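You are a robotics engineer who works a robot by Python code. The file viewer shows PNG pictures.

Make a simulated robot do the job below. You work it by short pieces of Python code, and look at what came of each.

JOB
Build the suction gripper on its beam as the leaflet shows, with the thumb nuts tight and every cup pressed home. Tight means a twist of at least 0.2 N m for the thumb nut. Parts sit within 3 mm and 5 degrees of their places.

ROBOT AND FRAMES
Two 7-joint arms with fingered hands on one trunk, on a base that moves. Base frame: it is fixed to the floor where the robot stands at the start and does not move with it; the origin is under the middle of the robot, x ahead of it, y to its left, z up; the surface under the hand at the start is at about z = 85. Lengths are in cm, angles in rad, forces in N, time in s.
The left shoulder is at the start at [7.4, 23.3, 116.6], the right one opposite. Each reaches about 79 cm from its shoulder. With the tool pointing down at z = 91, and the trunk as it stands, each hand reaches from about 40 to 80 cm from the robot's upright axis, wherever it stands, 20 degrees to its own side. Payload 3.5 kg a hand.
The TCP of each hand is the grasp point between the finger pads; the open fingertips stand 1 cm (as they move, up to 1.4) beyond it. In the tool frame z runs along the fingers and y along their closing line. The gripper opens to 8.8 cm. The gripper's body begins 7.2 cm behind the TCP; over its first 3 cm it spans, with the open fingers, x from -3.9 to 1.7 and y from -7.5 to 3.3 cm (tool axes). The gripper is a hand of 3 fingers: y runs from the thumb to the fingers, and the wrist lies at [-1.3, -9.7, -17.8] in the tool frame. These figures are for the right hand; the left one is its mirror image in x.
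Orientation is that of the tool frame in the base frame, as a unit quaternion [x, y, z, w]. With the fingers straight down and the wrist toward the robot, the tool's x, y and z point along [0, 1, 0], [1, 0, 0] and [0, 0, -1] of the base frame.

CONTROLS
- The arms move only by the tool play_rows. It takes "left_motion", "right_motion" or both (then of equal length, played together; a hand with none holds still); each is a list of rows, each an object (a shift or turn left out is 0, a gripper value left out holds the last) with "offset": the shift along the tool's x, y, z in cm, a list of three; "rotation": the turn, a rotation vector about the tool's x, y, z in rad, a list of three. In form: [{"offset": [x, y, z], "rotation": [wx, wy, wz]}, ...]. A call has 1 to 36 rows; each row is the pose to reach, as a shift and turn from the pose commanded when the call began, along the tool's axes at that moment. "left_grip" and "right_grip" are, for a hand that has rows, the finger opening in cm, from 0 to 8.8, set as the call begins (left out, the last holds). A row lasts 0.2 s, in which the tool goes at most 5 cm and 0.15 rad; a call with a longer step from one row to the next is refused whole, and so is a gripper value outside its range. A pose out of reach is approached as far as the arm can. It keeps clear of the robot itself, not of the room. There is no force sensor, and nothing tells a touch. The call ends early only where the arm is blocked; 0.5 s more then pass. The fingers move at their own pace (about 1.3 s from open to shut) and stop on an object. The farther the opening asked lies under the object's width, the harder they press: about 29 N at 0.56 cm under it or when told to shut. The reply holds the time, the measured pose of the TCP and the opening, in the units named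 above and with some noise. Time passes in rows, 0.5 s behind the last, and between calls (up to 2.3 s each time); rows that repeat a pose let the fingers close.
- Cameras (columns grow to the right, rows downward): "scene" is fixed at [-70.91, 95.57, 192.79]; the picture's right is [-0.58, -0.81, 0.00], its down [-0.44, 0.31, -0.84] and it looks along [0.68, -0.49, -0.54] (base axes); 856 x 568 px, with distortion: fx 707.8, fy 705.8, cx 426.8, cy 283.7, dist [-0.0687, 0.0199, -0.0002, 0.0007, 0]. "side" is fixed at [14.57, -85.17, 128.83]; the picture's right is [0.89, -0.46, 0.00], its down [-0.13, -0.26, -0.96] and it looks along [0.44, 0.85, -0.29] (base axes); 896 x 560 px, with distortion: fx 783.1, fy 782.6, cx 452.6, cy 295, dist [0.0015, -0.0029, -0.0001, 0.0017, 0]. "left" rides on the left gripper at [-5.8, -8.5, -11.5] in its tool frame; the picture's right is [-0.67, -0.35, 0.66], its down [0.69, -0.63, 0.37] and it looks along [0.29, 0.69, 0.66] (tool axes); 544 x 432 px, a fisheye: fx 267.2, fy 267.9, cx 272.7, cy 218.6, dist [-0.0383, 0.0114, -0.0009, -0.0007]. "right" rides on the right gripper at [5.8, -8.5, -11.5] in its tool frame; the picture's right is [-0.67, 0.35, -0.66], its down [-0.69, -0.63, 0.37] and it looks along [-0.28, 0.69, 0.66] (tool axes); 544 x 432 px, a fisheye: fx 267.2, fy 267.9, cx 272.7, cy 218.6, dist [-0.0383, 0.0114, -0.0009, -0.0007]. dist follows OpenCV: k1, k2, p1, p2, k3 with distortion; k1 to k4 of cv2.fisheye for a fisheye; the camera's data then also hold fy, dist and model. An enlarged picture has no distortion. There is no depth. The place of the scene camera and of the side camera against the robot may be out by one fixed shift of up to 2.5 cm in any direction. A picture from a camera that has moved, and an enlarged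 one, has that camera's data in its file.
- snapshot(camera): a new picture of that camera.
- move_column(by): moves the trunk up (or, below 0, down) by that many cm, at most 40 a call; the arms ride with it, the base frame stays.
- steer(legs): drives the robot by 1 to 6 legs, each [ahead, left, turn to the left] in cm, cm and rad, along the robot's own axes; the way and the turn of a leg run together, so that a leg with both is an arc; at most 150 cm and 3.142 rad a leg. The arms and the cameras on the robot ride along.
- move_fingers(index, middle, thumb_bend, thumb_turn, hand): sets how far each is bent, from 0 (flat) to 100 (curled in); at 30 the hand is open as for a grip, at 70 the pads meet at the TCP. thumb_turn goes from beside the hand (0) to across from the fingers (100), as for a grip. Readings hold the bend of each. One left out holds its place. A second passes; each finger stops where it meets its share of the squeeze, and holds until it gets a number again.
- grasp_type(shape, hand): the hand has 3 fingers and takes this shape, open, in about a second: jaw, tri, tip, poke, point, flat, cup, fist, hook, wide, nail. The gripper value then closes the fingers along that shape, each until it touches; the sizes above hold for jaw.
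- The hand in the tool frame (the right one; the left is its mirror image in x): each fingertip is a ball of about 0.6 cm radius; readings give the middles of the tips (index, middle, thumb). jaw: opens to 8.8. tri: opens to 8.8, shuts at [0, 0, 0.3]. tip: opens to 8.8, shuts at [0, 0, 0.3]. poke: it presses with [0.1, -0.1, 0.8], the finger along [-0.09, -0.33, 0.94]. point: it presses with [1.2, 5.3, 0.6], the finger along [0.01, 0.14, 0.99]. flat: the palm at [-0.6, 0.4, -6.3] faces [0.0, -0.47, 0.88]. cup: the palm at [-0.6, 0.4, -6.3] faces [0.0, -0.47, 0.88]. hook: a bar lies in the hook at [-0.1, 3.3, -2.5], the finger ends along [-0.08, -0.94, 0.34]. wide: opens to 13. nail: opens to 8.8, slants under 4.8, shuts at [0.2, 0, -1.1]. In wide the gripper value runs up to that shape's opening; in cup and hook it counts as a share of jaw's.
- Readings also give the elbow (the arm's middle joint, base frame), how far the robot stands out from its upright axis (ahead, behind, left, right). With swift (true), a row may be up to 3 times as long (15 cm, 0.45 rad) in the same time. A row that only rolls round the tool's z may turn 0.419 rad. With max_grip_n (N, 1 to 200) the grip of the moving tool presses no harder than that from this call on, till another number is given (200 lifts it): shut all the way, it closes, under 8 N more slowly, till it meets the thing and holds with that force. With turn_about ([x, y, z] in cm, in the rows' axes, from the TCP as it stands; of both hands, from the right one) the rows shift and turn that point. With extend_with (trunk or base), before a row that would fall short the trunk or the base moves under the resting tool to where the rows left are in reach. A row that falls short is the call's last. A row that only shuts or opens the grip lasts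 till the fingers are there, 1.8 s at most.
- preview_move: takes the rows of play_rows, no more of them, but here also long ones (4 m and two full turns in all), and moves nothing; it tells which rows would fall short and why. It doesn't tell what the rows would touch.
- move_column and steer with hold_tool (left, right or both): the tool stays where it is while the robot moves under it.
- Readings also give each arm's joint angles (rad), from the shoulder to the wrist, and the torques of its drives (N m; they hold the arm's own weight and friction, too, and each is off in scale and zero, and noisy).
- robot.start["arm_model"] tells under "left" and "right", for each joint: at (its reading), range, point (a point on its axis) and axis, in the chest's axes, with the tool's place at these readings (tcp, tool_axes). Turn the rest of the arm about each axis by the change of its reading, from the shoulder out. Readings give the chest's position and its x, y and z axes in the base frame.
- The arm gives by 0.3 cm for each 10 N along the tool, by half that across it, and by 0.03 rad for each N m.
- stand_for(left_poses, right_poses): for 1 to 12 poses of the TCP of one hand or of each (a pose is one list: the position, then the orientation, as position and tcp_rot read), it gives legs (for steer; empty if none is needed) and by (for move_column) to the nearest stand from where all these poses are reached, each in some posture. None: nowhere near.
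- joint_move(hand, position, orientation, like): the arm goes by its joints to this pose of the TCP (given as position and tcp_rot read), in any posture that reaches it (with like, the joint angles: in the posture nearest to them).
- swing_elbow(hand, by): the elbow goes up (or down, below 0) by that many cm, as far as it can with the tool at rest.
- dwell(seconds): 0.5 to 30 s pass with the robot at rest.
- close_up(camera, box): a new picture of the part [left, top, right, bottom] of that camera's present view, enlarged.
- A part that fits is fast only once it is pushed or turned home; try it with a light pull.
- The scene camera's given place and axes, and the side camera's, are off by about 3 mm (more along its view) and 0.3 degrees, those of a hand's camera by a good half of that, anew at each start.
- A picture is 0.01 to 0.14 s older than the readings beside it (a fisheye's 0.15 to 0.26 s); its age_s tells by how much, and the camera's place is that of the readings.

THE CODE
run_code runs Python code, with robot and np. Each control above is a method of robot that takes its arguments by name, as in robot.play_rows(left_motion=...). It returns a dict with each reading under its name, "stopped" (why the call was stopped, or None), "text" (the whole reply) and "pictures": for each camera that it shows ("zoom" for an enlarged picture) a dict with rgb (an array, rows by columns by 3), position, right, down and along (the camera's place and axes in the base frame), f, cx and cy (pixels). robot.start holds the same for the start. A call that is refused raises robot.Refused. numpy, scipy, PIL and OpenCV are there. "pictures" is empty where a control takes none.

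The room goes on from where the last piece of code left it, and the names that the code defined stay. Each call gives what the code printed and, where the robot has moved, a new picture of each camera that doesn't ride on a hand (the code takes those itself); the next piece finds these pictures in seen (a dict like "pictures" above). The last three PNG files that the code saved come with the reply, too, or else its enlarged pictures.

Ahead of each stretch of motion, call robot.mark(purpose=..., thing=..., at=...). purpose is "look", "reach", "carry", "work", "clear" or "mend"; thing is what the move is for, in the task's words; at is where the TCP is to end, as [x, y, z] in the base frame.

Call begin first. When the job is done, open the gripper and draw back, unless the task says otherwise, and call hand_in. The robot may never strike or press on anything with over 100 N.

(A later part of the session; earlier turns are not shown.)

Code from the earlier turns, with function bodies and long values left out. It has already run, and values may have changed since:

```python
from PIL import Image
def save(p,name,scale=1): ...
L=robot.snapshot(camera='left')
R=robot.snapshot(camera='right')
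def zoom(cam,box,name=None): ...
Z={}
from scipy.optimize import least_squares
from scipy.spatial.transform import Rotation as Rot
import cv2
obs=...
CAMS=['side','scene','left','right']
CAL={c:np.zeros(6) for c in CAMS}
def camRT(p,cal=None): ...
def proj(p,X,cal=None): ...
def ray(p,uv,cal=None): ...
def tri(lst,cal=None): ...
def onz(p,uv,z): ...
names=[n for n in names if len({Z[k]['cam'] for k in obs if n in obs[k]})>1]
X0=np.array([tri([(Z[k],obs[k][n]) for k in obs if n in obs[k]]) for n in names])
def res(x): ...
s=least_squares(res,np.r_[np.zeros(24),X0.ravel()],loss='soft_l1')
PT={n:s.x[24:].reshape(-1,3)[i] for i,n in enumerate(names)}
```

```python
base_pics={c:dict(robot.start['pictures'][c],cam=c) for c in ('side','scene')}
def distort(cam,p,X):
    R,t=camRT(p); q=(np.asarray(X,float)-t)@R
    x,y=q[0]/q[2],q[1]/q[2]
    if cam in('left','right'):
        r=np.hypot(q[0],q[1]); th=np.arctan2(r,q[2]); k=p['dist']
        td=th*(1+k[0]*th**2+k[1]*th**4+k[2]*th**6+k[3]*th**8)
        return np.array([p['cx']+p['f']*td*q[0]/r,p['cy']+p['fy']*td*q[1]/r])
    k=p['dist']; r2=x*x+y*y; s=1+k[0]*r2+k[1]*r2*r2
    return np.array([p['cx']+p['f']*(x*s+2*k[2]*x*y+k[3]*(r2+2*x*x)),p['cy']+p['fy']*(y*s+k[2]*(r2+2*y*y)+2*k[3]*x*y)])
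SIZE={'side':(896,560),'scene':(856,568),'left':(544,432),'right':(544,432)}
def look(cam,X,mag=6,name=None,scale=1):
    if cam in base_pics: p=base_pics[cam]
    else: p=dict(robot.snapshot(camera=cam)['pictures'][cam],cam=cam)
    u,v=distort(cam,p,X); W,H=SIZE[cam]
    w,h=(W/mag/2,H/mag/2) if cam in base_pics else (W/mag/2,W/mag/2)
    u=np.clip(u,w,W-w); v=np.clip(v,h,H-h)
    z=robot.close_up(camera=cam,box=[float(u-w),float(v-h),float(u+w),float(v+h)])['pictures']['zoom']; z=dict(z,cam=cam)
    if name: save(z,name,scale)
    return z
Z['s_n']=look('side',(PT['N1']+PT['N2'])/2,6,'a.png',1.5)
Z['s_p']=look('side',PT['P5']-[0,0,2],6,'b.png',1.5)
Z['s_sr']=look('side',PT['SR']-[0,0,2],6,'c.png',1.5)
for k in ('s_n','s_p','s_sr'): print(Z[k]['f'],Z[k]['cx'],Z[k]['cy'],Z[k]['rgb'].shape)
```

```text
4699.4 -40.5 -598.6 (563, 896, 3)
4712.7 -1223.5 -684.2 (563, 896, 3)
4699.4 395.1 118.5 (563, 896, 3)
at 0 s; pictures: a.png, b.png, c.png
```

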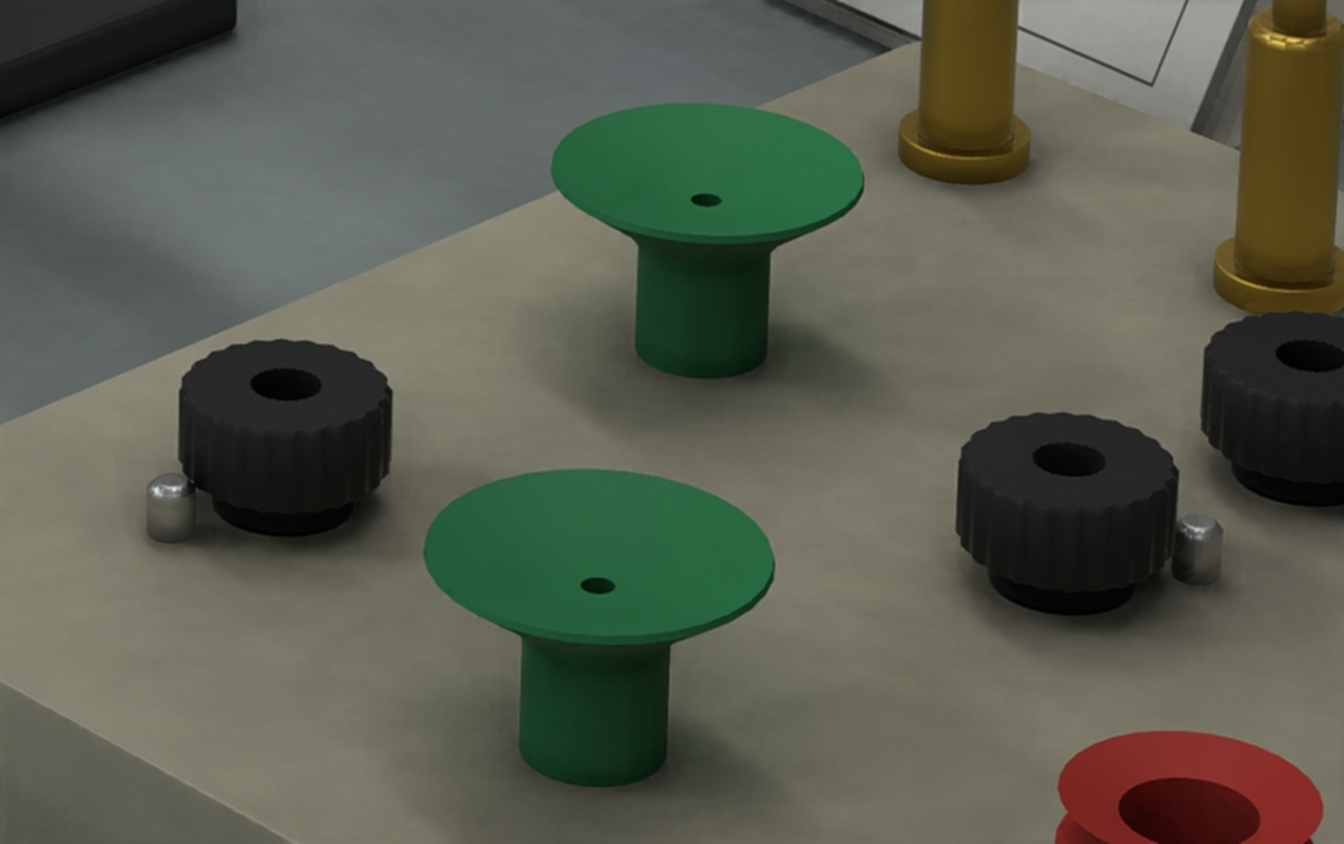

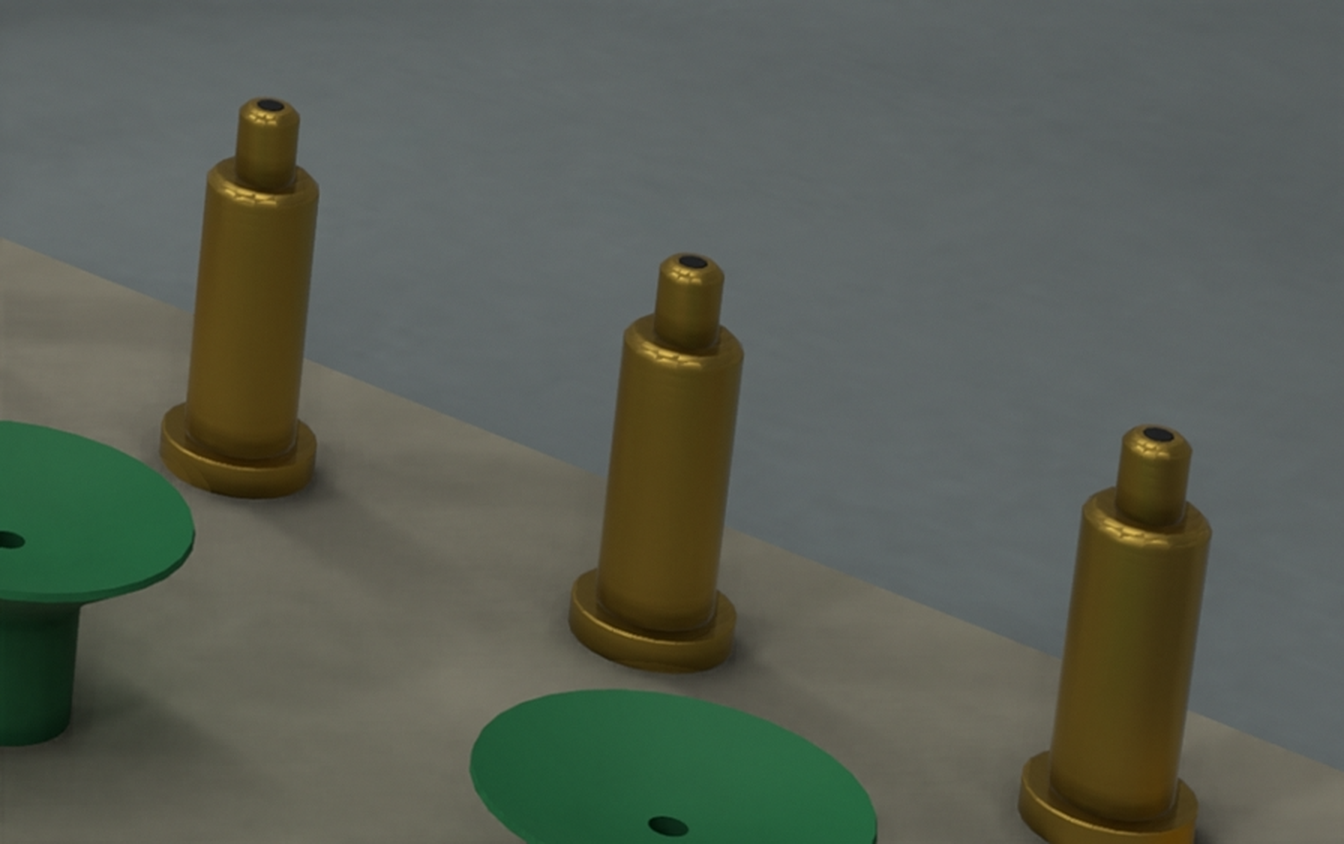

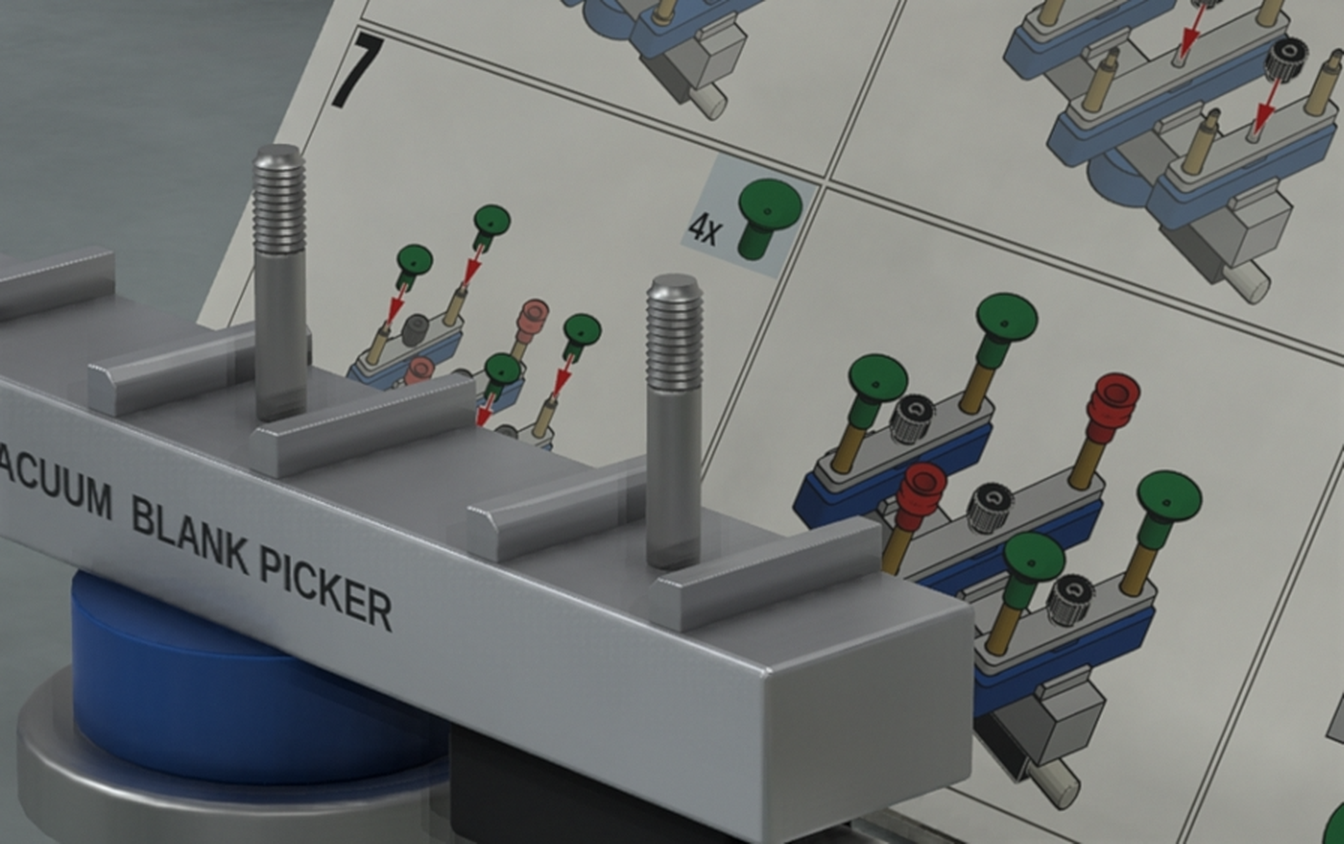

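```python
def zat(p,uv,XY):
    t,d=ray(p,uv); s=np.dot(np.asarray(XY)[:2]-t[:2],d[:2])/np.dot(d[:2],d[:2]); return (t+s*d)[2]
def wid(p,a,b,X):
    t,d1=ray(p,a); _,d2=ray(p,b); return np.linalg.norm(np.asarray(X)-t)*np.linalg.norm(d1-d2)
def zw(p,a,b,X,s=1.5):
    a=np.array(a)/s;b=np.array(b)/s
    z=zat(p,(a+b)/2,X); return round(z,2), round(wid(p,a,b,[X[0],X[1],z]),2)
p=Z['s_n']
print('nut top',zw(p,(180,386),(392,386),PT['N1']),'hole',zw(p,(251,384),(321,384),PT['N1']),'knurl bottom',zw(p,(180,462),(391,462),PT['N1']),'hub bottom',zw(p,(213,506),(352,506),PT['N1']))
print('green rim',zw(p,(424,551),(774,563),PT['G2']),'neck top',zw(p,(522,640),(670,645),PT['G2']),'neck bottom',zw(p,(519,745),(666,750),PT['G2']))
p=Z['s_p']
print('tip',zw(p,(657,280),(723,284),PT['P5']),'shoulder',zw(p,(624,344),(743,352),PT['P5']),'body bottom',zw(p,(598,600),(717,608),PT['P5']),'flange top',zw(p,(571,600),(737,616),PT['P5']),'flange bottom',zw(p,(569,625),(735,640),PT['P5']))
p=Z['s_sr']
print('stud',zw(p,(648,385),(701,385),PT['SR']),'stud bottom',zw(p,(647,560),(700,560),PT['SR']),'top',zw(p,(656,280),(694,280),PT['SR']))
p=Z['s_tray2']
print('red rim',zw(p,(286,402),(401,418),PT['R2'],1),'2',zw(p,(284,425),(398,441),PT['R2'],1),'3',zw(p,(282,447),(396,463),PT['R2'],1),'neck bottom',zw(p,(301,492),(369,499),PT['R2'],1))
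Z['s_b']=look('side',PT['B1c']-[0,0,1],6,'a.png',1.5)
Z['c_b']=look('scene',PT['B2c']-[0,0,1],6,'b.png',1.5)
Z['c_k']=look('scene',PT['K2c']-[0,0,1],6,'c.png',1.5)
```

```text
nut top (np.float64(88.46), np.float64(2.59)) hole (np.float64(88.48), np.float64(0.86)) knurl bottom (np.float64(87.43), np.float64(2.59)) hub bottom (np.float64(86.83), np.float64(1.71))
green rim (np.float64(89.32), np.float64(3.98)) neck top (np.float64(88.23), np.float64(1.69)) neck bottom (np.float64(86.89), np.float64(1.68))
tip (np.float64(91.3), np.float64(0.7)) shoulder (np.float64(90.48), np.float64(1.27)) body bottom (np.float64(87.24), np.float64(1.28)) flange top (np.float64(87.18), np.float64(1.79)) flange bottom (np.float64(86.87), np.float64(1.79))
stud (np.float64(97.78), np.float64(0.73)) stud bottom (np.float64(95.23), np.float64(0.73)) top (np.float64(99.29), np.float64(0.52))
red rim (np.float64(89.35), np.float64(2.79)) 2 (np.float64(88.69), np.float64(2.78)) 3 (np.float64(88.05), np.float64(2.78)) neck bottom (np.float64(86.86), np.float64(1.67))
at 0 s; pictures: a.png, b.png, c.png
```

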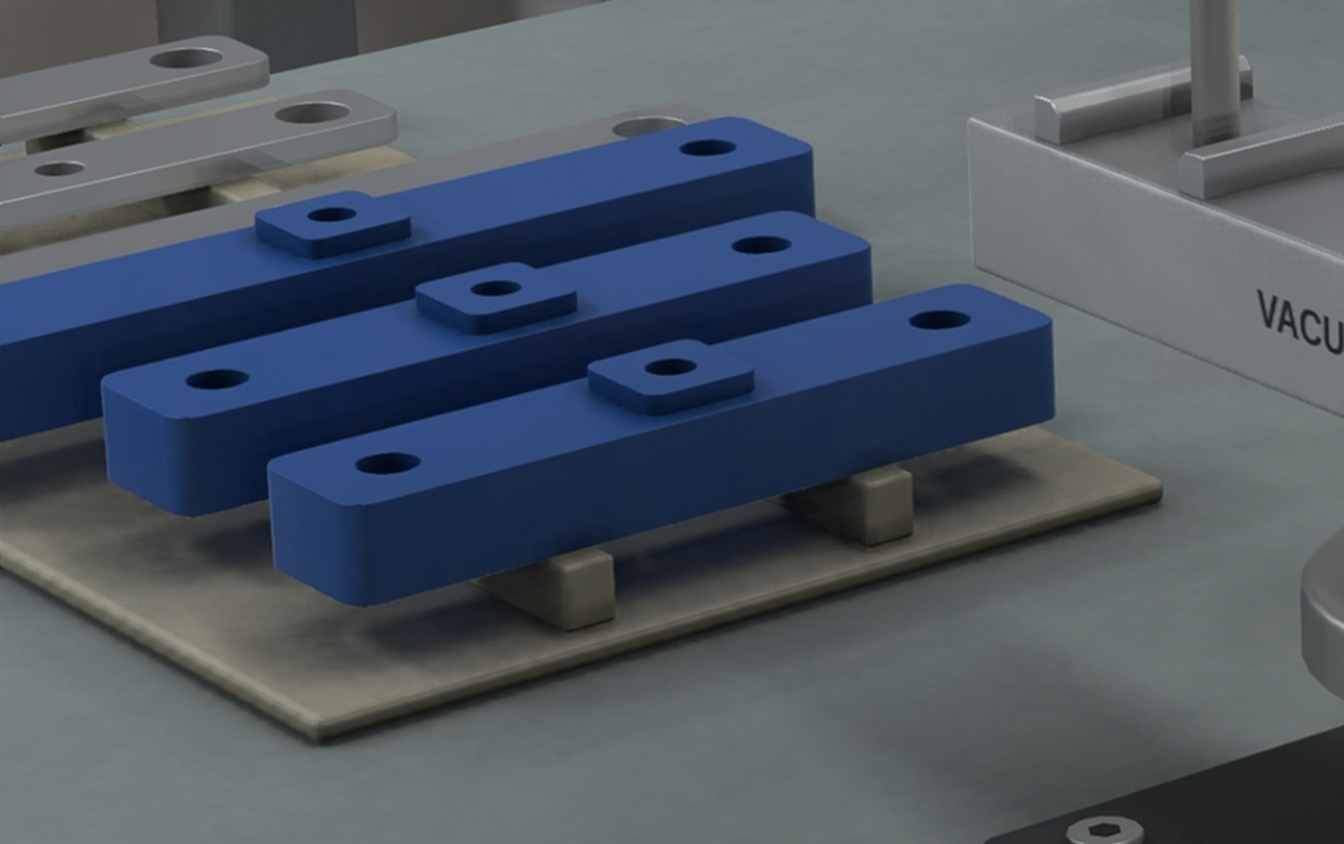

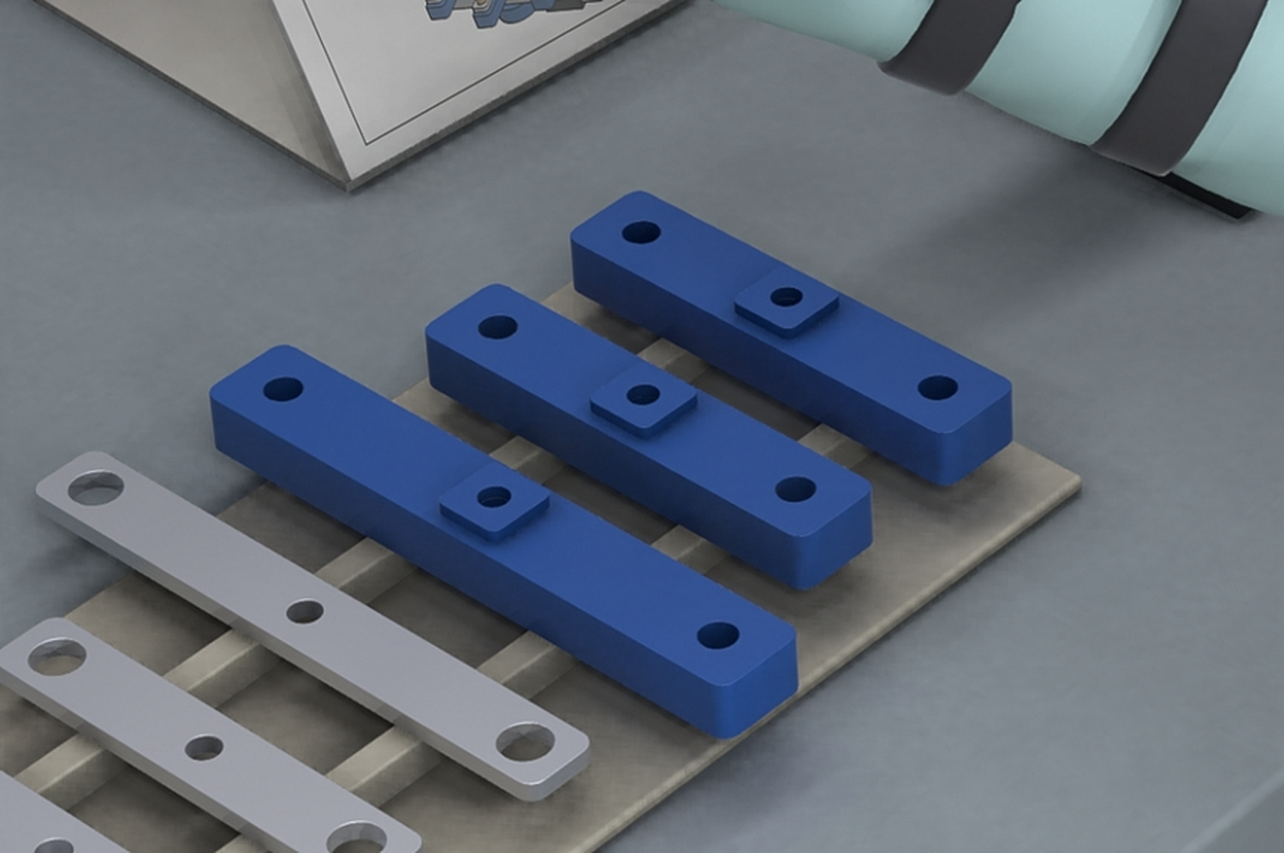

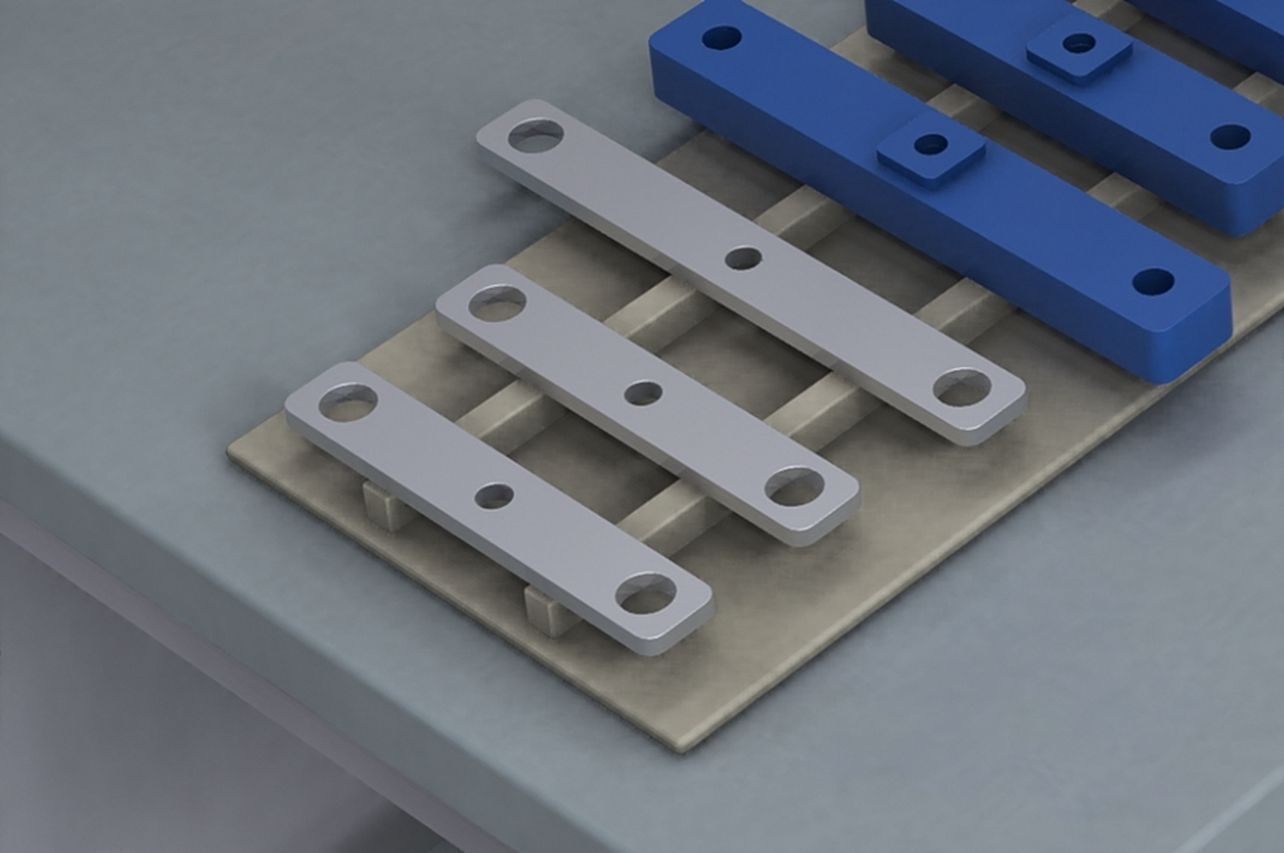

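```python
ang=np.mean([np.arctan2(*(PT[b+'f']-PT[b+'n'])[1::-1]) for b in ('B1','B2','B3','K1','K2','K3')])
for b in ('B1','B2','B3','K1','K2','K3'): print(b,np.degrees(np.arctan2(*(PT[b+'f']-PT[b+'n'])[1::-1])),np.linalg.norm(PT[b+'f']-PT[b+'n']))
d=PT['SL']-PT['SR']; print('beam',np.degrees(np.arctan2(d[1],d[0]))-90,np.linalg.norm(d))
d=PT['P1']-PT['P6']; print('stems',np.degrees(np.arctan2(d[1],d[0]))-90,np.linalg.norm(d))
U=np.array([np.cos(ang),np.sin(ang),0]);V=np.array([-np.sin(ang),np.cos(ang),0]);W=np.array([0,0,1.])
def loc(X,O=None):
    O=PT['SM'] if O is None else O
    d=np.asarray(X)-O; return np.array([d@U,d@V,np.asarray(X)[2]])
for n in names: print(n,loc(PT[n]))
def rect(p,C,z,half=(8,4),ppc=80,name=None,grid=True):
    us=np.arange(-half[0],half[0],1/ppc); vs=np.arange(half[1],-half[1],-1/ppc)
    G=np.array([C[0],C[1],z])+us[None,:,None]*U+vs[:,None,None]*V
    uv=proj(p,G).astype(np.float32)
    im=cv2.remap(p['rgb'],uv[...,0],uv[...,1],cv2.INTER_CUBIC).copy()
    if grid:
        for a in range(-int(half[0]),int(half[0])+1):
            for b in range(-int(half[1]),int(half[1])+1):
                cv2.drawMarker(im,(int(round((a+half[0])*ppc)),int(round((half[1]-b)*ppc))),(255,0,0) if (a,b)!=(0,0) else (255,255,0),cv2.MARKER_CROSS,7,1)
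    if name: Image.fromarray(im).save(name)
    return im
Image.fromarray(np.vstack([rect(Z['c_b'],PT['B2c'],88.24,(8,2.5)),rect(Z['c_k'],PT['K2c'],87.08,(8,2.5))])).save('a.png')
Z['r_sm']=look('right',PT['SM']-[0,0,3],6); Z['l_sm']=look('left',PT['SM']-[0,0,3],6)
Image.fromarray(np.hstack([rect(Z['r_sm'],PT['SM'],95.25,(4,5)),rect(Z['l_sm'],PT['SM'],95.25,(4,5))])).save('b.png')
p=Z['s_b']
a=onz(p,np.array((356,508))/1.5,88.24); print('bar bottom',zat(p,np.array((356,606))/1.5,a))
p=Z['c_k']
a=onz(p,np.array((650,640))/1.5,87.08); print('strip bottom',zat(p,np.array((650,656))/1.5,a))
# leaflet corners
pl=dict(L['pictures']['left'],cam='left');pr=dict(R['pictures']['right'],cam='right')
def und(p,uv):
    K=np.array([[p['f'],0,p['cx']],[0,p['fy'],p['cy']],[0,0,1]])
    if p.get('model')=='fisheye': x=cv2.fisheye.undistortPoints(np.array([[uv]],float),K,np.array(p['dist']))[0,0]
    else: x=cv2.undistortPoints(np.array([[uv]],float),K,np.array(p['dist']))[0,0]
    return (p['cx']+p['f']*x[0],p['cy']+p['f']*x[1])
ps=base_pics['side'];pc=base_pics['scene']
for n,l in dict(TR=[(ps,(679,198)),(pl,(327,25.5)),(pr,(276,118))],TL=[(ps,(471,166)),(pr,(133.5,9.5)),(pc,(287,216))],BL=[(pl,(324,264)),(pr,(64,120)),(pc,(334,324))],BR=[(pl,(427,116)),(pr,(194,215))]).items():
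    X=tri([(p,und(p,uv)) for p,uv in l]); PT['leaf'+n]=X; print(n,X,loc(X))
```

```text
B1 14.759337726582919 11.008746789580963
B2 14.810771320239882 10.979426827309213
B3 14.713976432949197 16.006486752350433
K1 15.03585348768233 11.031316931616296
K2 14.807244353649663 10.987222822551912
K3 14.770162457717468 16.045978259144306
beam 14.54403379752604 17.074358537081224
stems 14.744090656906721 26.99131620860273
B1c [-2.046 21.53  88.641]
B1f [ 3.472 21.535 88.219]
B1n [-7.537 21.546 88.232]
B2c [-2.024 27.172 88.639]
B2f [ 3.454 27.16  88.254]
B2n [-7.525 27.161 88.237]
B3c [-2.026 32.737 88.663]
B3f [ 5.969 32.74  88.255]
B3n [-10.037  32.769  88.251]
G1 [ -0.009 -21.519  88.964]
G2 [ -8.515 -27.498  88.96 ]
G3 [ -0.025 -37.529  88.965]
G4 [ -0.052 -45.545  88.957]
K1c [-2.035 48.149 87.073]
K1f [ 3.457 48.188 87.09 ]
K1n [-7.574 48.146 87.087]
K2c [-2.036 43.163 87.076]
K2f [ 3.442 43.155 87.057]
K2n [-7.545 43.156 87.078]
K3c [-0.138 37.855 87.061]
K3f [ 7.886 37.861 87.089]
K3n [-8.16  37.874 87.119]
N1 [ -6.964 -20.881  88.476]
N2 [ -1.342 -28.521  88.444]
N3 [  3.038 -28.799  88.463]
P1 [  6.99  -20.023  91.553]
P2 [  6.965 -25.427  91.575]
P3 [  6.938 -30.82   91.556]
P4 [  6.949 -36.239  91.573]
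P5 [  6.951 -41.624  91.536]
P6 [  6.956 -47.015  91.539]
R1 [ -7.874 -35.454  89.24 ]
R2 [ -5.848 -44.823  89.198]
SL [ 0.05   8.581 99.156]
SM [ 0.    0.   99.25]
SR [-0.032 -8.493 99.236]
Wnl [-4.612  5.645 85.822]
Wnr [-4.628 -5.578 85.825]
bar bottom 86.54761517342413
strip bottom 86.56720816020723
TR [ 88.314  -7.407 111.162] [ 27.357 -20.467 111.162]
TL [ 79.766  33.497 111.259] [ 29.553  21.263 111.259]
BL [65.121 30.444 85.105] [14.614 22.057 85.105]
BR [ 74.105 -10.667  84.655] [ 12.786 -19.985  84.655]
at 0 s; pictures: a.png, b.png
```

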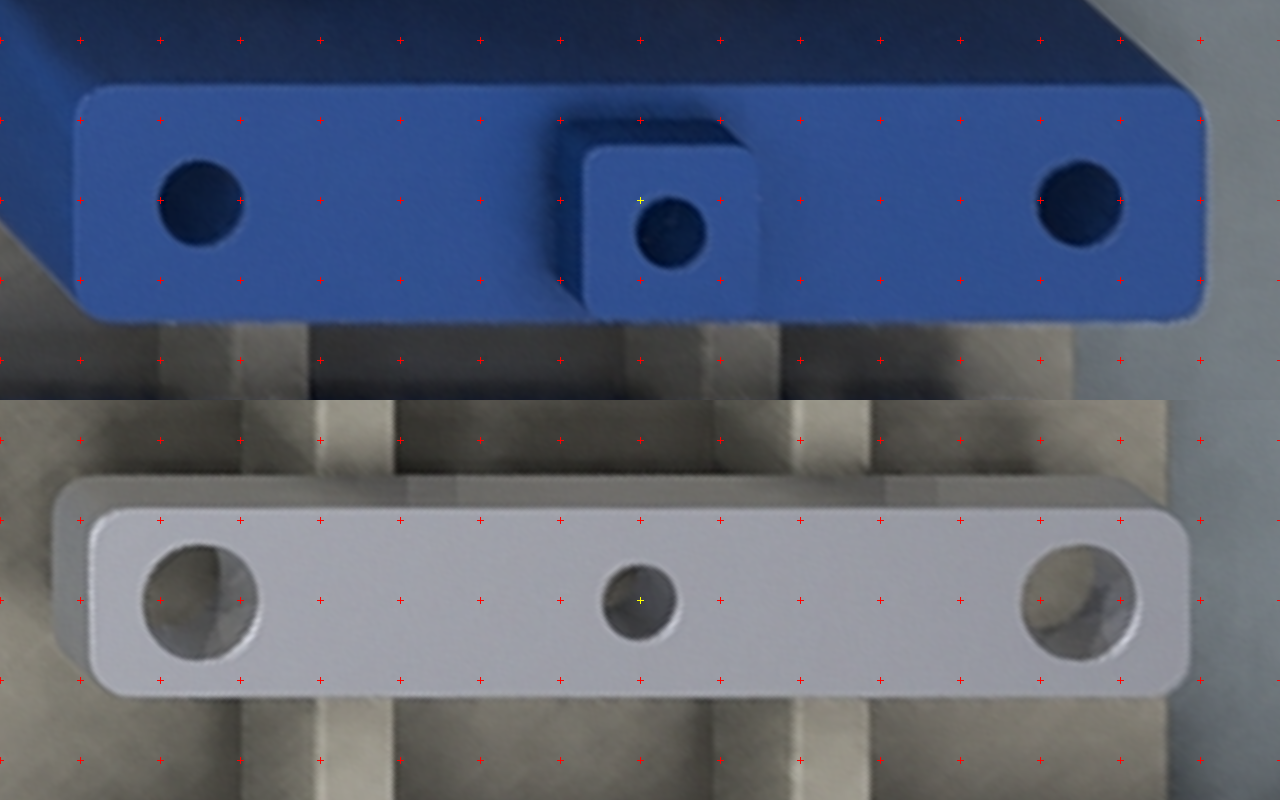

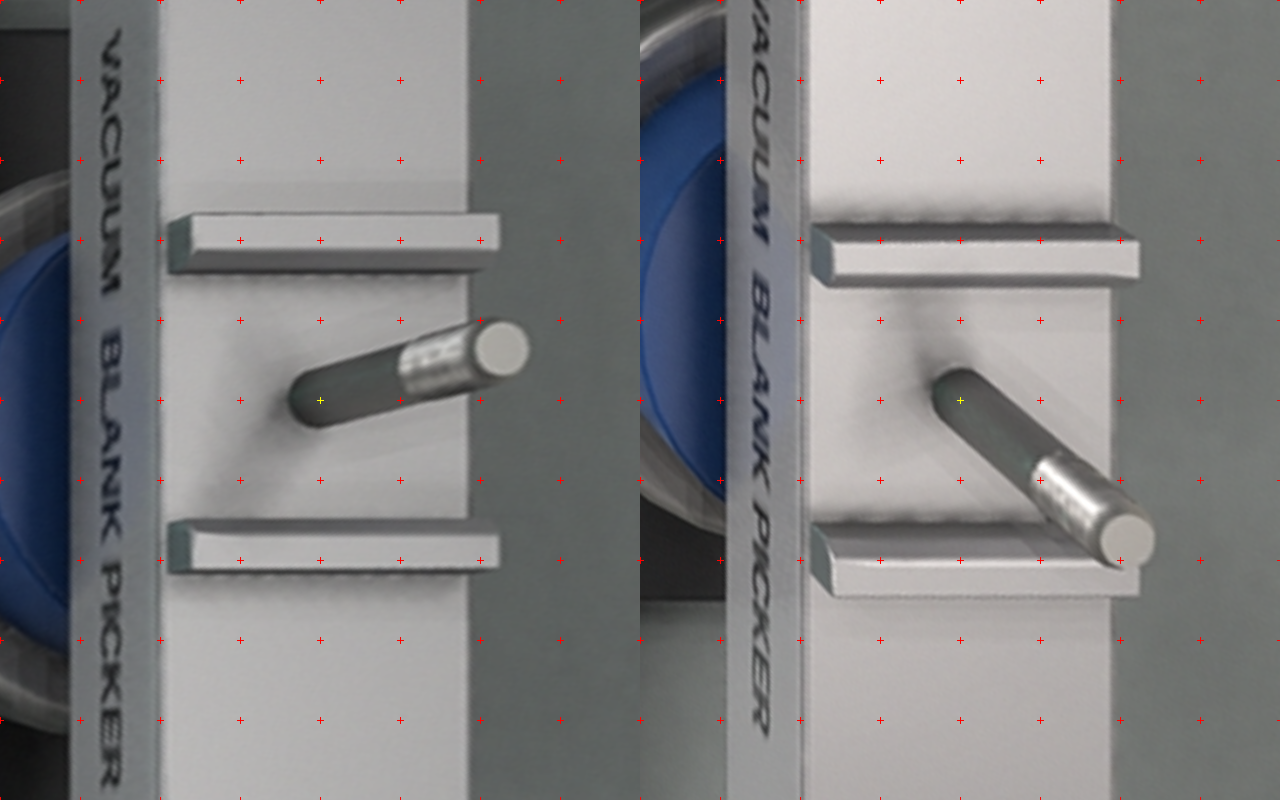

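```python
ST=robot.start
Z['s_hr']=look('side',np.array(ST['right_position'])+[0,0,3],4.5,'a.png',1.3)
Z['s_hl']=look('side',np.array(ST['left_position'])+[0,0,4],5,'b.png',1.3)
Z['c_hr']=look('scene',np.array(ST['right_position'])+[-3,0,8],5,'c.png',1.3)
AM=ST['arm_model']
def fk(hand,q,full=False):
    m=AM[hand]; Rm=np.eye(3); t=np.zeros(3); pts=[];axs=[]
    for i in range(7):
        a=np.array(m['axis'][i]);a=a/np.linalg.norm(a);p=np.array(m['point'][i])
        pts.append(Rm@p+t);axs.append(Rm@a)
        Ri=Rot.from_rotvec(a*(q[i]-m['at'][i])).as_matrix()
        t=Rm@(p-Ri@p)+t; Rm=Rm@Ri
    P=Rm@np.array(m['tcp'])+t; T=Rm@np.array(m['tool_axes']).T
    return (P,T,np.array(pts),np.array(axs)) if full else (P,T)
def toolR(yaw):
    y=np.array([np.cos(yaw),np.sin(yaw),0]);z=np.array([0,0,-1.]);return np.array([np.cross(y,z),y,z]).T
def pose(P,yaw): return list(map(float,P))+list(map(float,Rot.from_matrix(toolR(yaw)).as_quat()))
yl=ang-np.pi/2
lp=[pose(PT[n],yl) for n in ('B1c','B3c','K3c','K1c')]+[pose(PT[n]+[0,0,d],yl) for n in ('SL','SR') for d in(-2,5)]
rp=[pose(PT[n]-[0,0,2],ang) for n in ('P1','P6','N1','R2')]+[pose(PT['SL']+5.5*U+[0,0,4],ang),pose(PT['SL']-5.5*U+[0,0,4],ang),pose(PT['SM']+8*U+[0,0,4],ang),pose(PT['SM']-8*U,ang)]
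print(robot.stand_for(left_poses=lp)['text']); print(robot.stand_for(right_poses=rp)['text']); print(robot.stand_for(left_poses=lp,right_poses=rp)['text'])
for uv in [(116,336),(300,470),(415,555)]: X=onz(ps,und(ps,uv),85.0); print('table edge',X,loc(X))
```

```text
legs: [[7.5, 0.0, 0.0]]
by: 0.0
legs: [[15.0, 0.0, 0.0]]
by: 0.0
legs: [[15.0, 0.0, 0.0]]
by: 0.0
table edge [21.911 49.005 85.   ] [-22.413  51.05   85.   ]
table edge [36.017 -7.847 85.   ] [-23.314  -7.519  85.   ]
table edge [ 40.836 -27.788  85.   ] [-23.755 -28.029  85.   ]
at 0 s; pictures: scene, side, a.png, b.png, c.png
```

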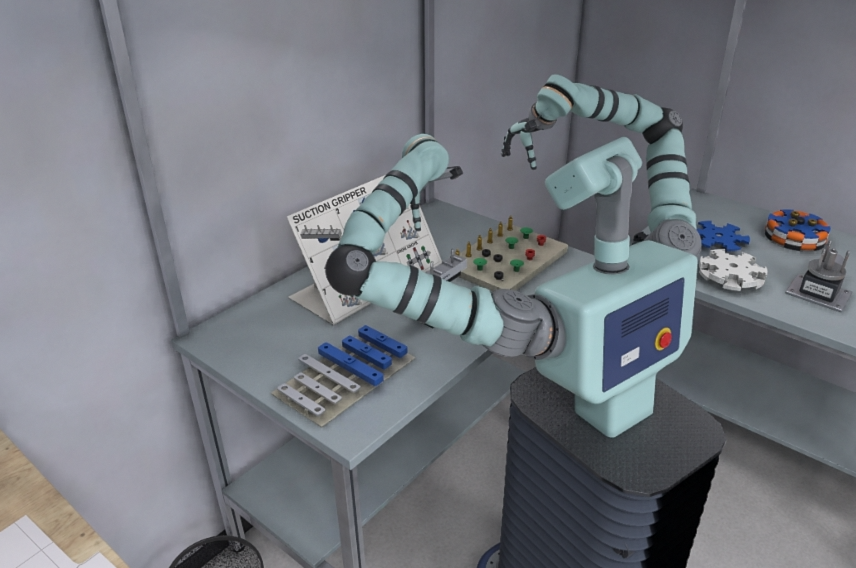

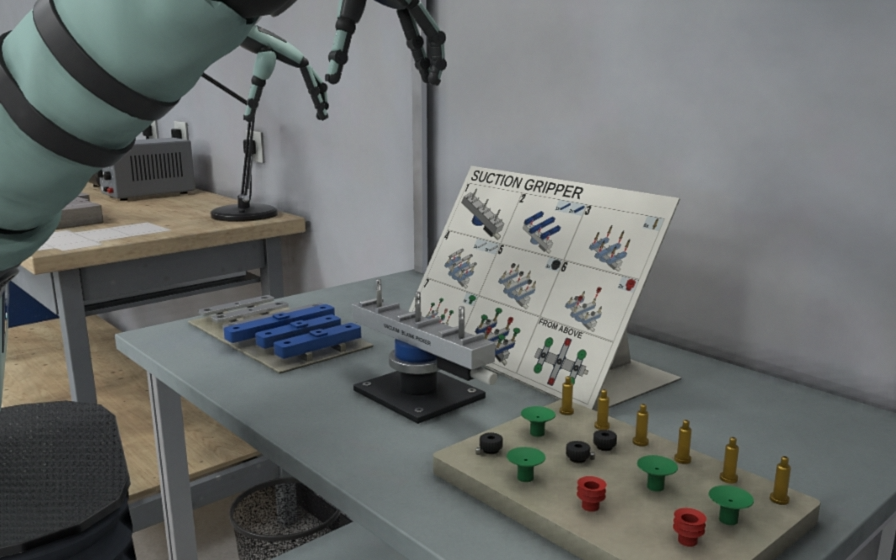

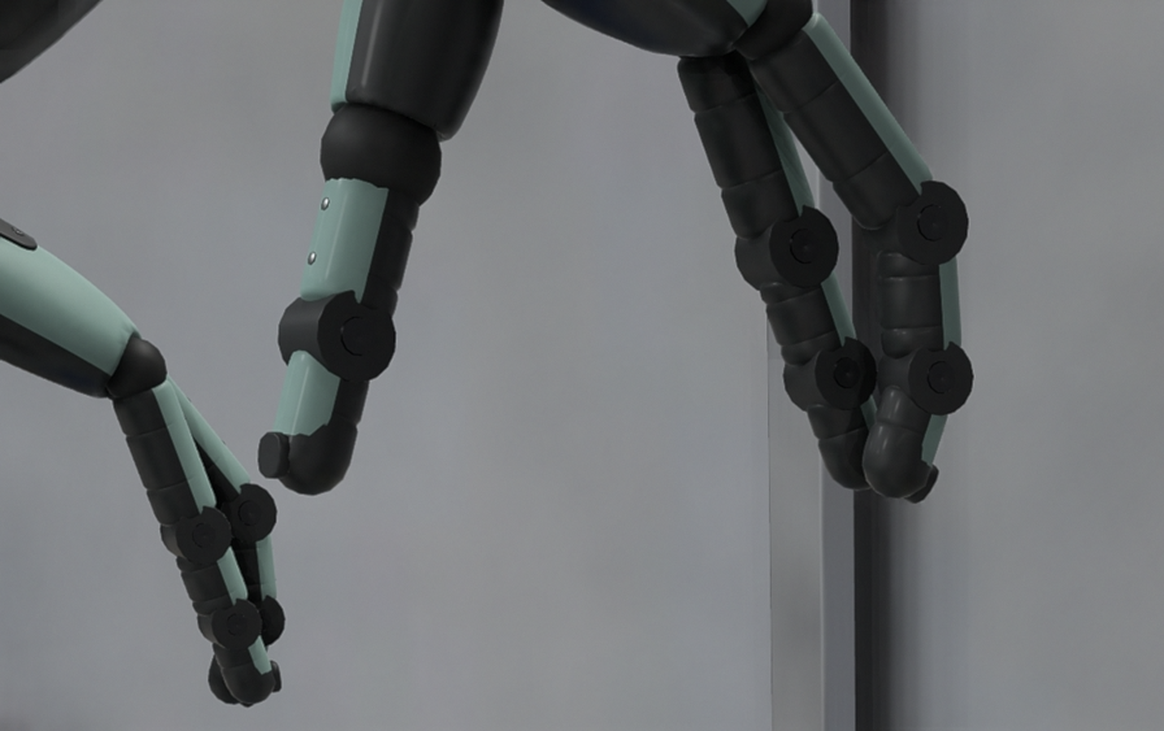

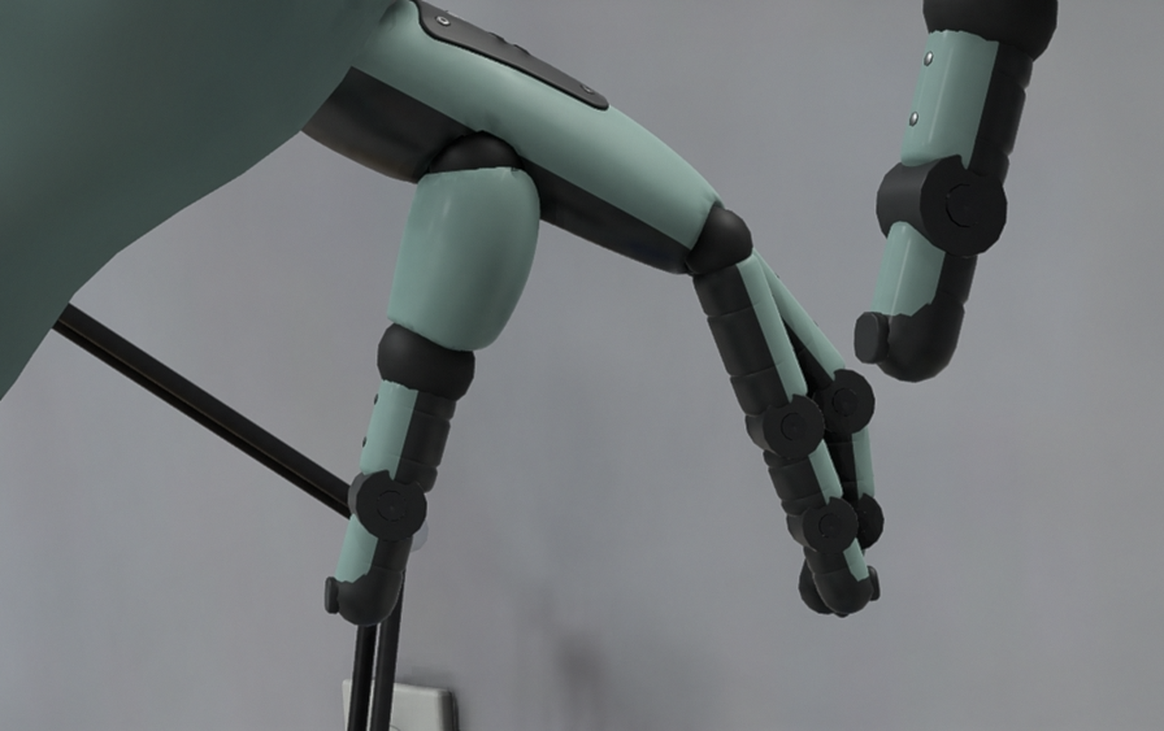

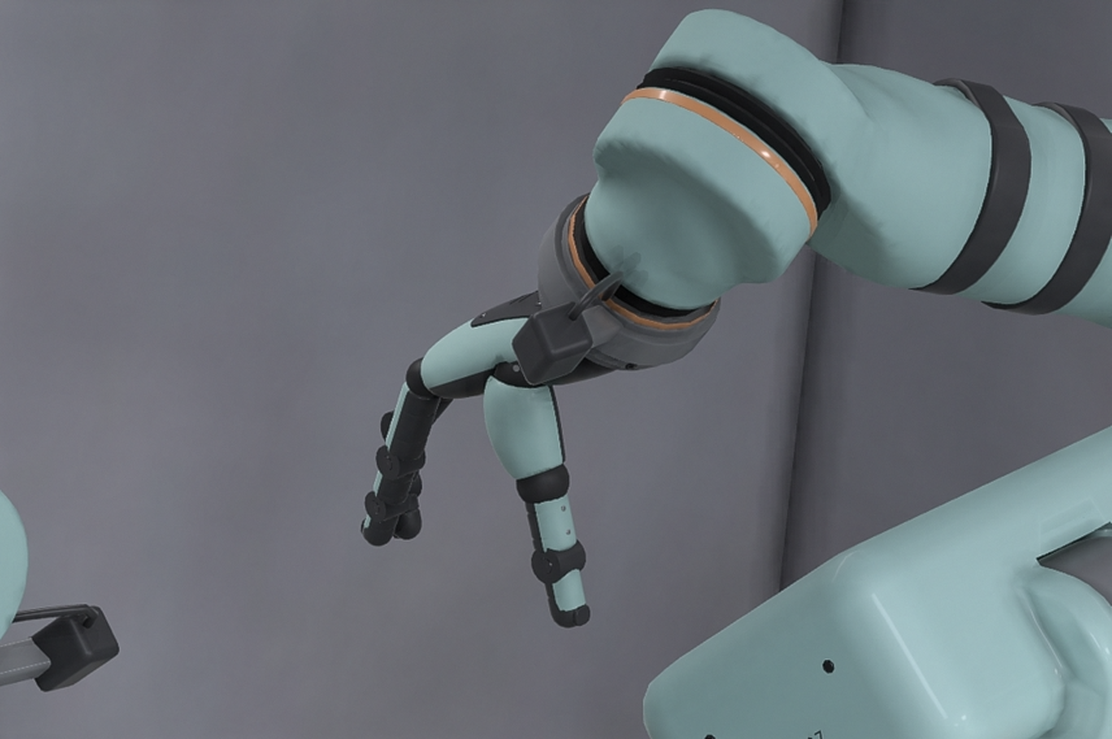

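```python
X=tri([(pc,und(pc,(517,378))),(ps,und(ps,(100,406)))]); print(X)
for z in (X[2],):
    for uv in [(511,388),(530,371),(560,430),(625,494),(645,498),(690,475),(724,440),(718,420)]: print('scene',uv,onz(pc,und(pc,uv),z))
    for uv in [(20,405),(60,402),(100,406),(120,425),(126,470),(128,505),(115,535),(90,558)]: print('side',uv,onz(ps,und(ps,uv),z))
zoom('scene',[440,330,760,568],'a.png')
zoom('side',[0,330,360,560],'b.png')
```

```text
[17.524 10.002 89.422]
scene (511, 388) [15.989 13.272 89.422]
scene (530, 371) [17.871  5.95  89.422]
scene (560, 430) [ 0.27  13.733 89.422]
scene (625, 494) [-18.972  15.791  89.422]
scene (645, 498) [-21.812  13.534  89.422]
scene (690, 475) [-23.243   2.206  89.422]
scene (724, 440) [-21.491 -11.057  89.422]
scene (718, 420) [-17.205 -15.028  89.422]
side (20, 405) [ 8.972 14.331 89.422]
side (60, 402) [13.205 13.123 89.422]
side (100, 406) [17.366  9.724 89.422]
side (120, 425) [18.985  3.243 89.422]
side (126, 470) [18.561 -7.826 89.422]
side (128, 505) [ 18.074 -14.768  89.422]
side (115, 535) [ 16.592 -19.326  89.422]
side (90, 558) [ 14.484 -21.888  89.422]
at 0 s; pictures: a.png, b.png
```

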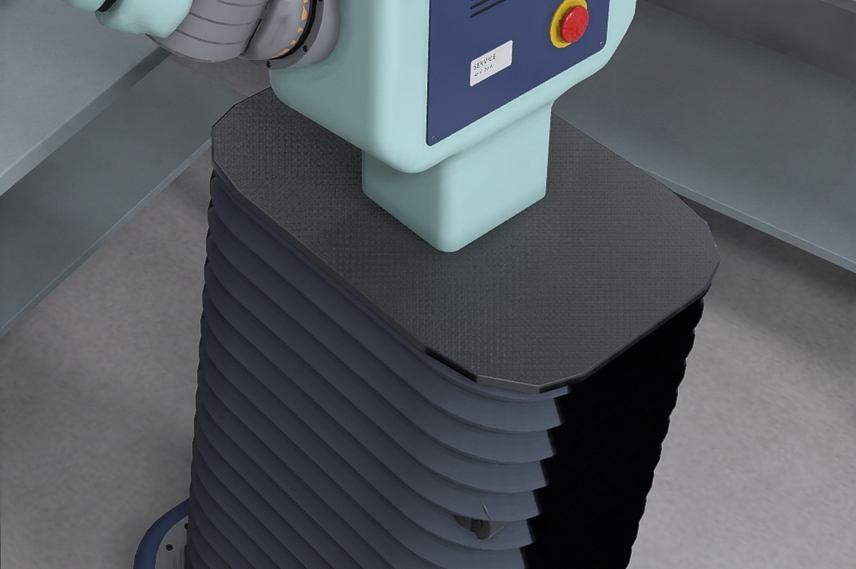

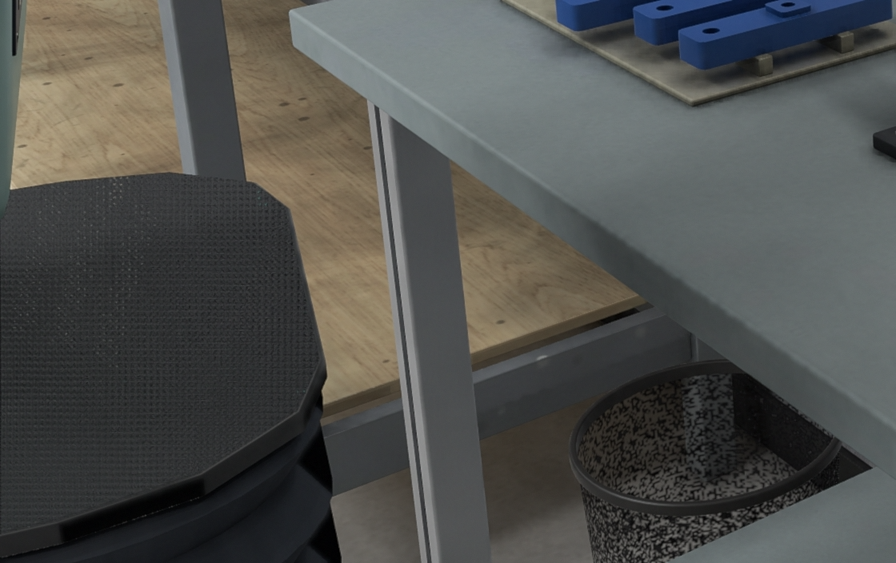

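```python
z1=dict(zoom('left',[440,270,544,400],'a.png'),cam='left'); z2=dict(zoom('right',[0,280,130,432],'b.png'),cam='right'); z3=dict(zoom('scene',[200,400,560,568],'c.png'),cam='scene')
for z in (10,20,30):
    print(z,[onz(pl,und(pl,uv),z) for uv in [(482,365),(484,348),(510,315),(530,299)]],[onz(pr,und(pr,uv),z) for uv in [(20,318),(60,350),(80,378)]],onz(pc,und(pc,(477,562)),z))
```

```text
10 [array([16.916, 18.426, 10.   ]), array([22.654, 13.873, 10.   ]), array([25.537, -3.163, 10.   ]), array([ 23.569, -14.424,  10.   ])] [array([18.703, 17.825, 10.   ]), array([21.318, -4.9  , 10.   ]), array([ 16.627, -18.883,  10.   ])] [28.445  9.168 10.   ]
20 [array([18.493, 18.175, 20.   ]), array([23.765, 13.992, 20.   ]), array([26.413, -1.66 , 20.   ]), array([ 24.605, -12.005,  20.   ])] [array([20.096, 15.963, 20.   ]), array([22.508, -4.998, 20.   ]), array([ 18.181, -17.896,  20.   ])] [23.067 13.947 20.   ]
30 [array([20.07 , 17.923, 30.   ]), array([24.875, 14.11 , 30.   ]), array([27.289, -0.157, 30.   ]), array([25.641, -9.587, 30.   ])] [array([21.489, 14.101, 30.   ]), array([23.698, -5.096, 30.   ]), array([ 19.735, -16.909,  30.   ])] [17.689 18.726 30.   ]
at 0 s; pictures: a.png, b.png, c.png
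```

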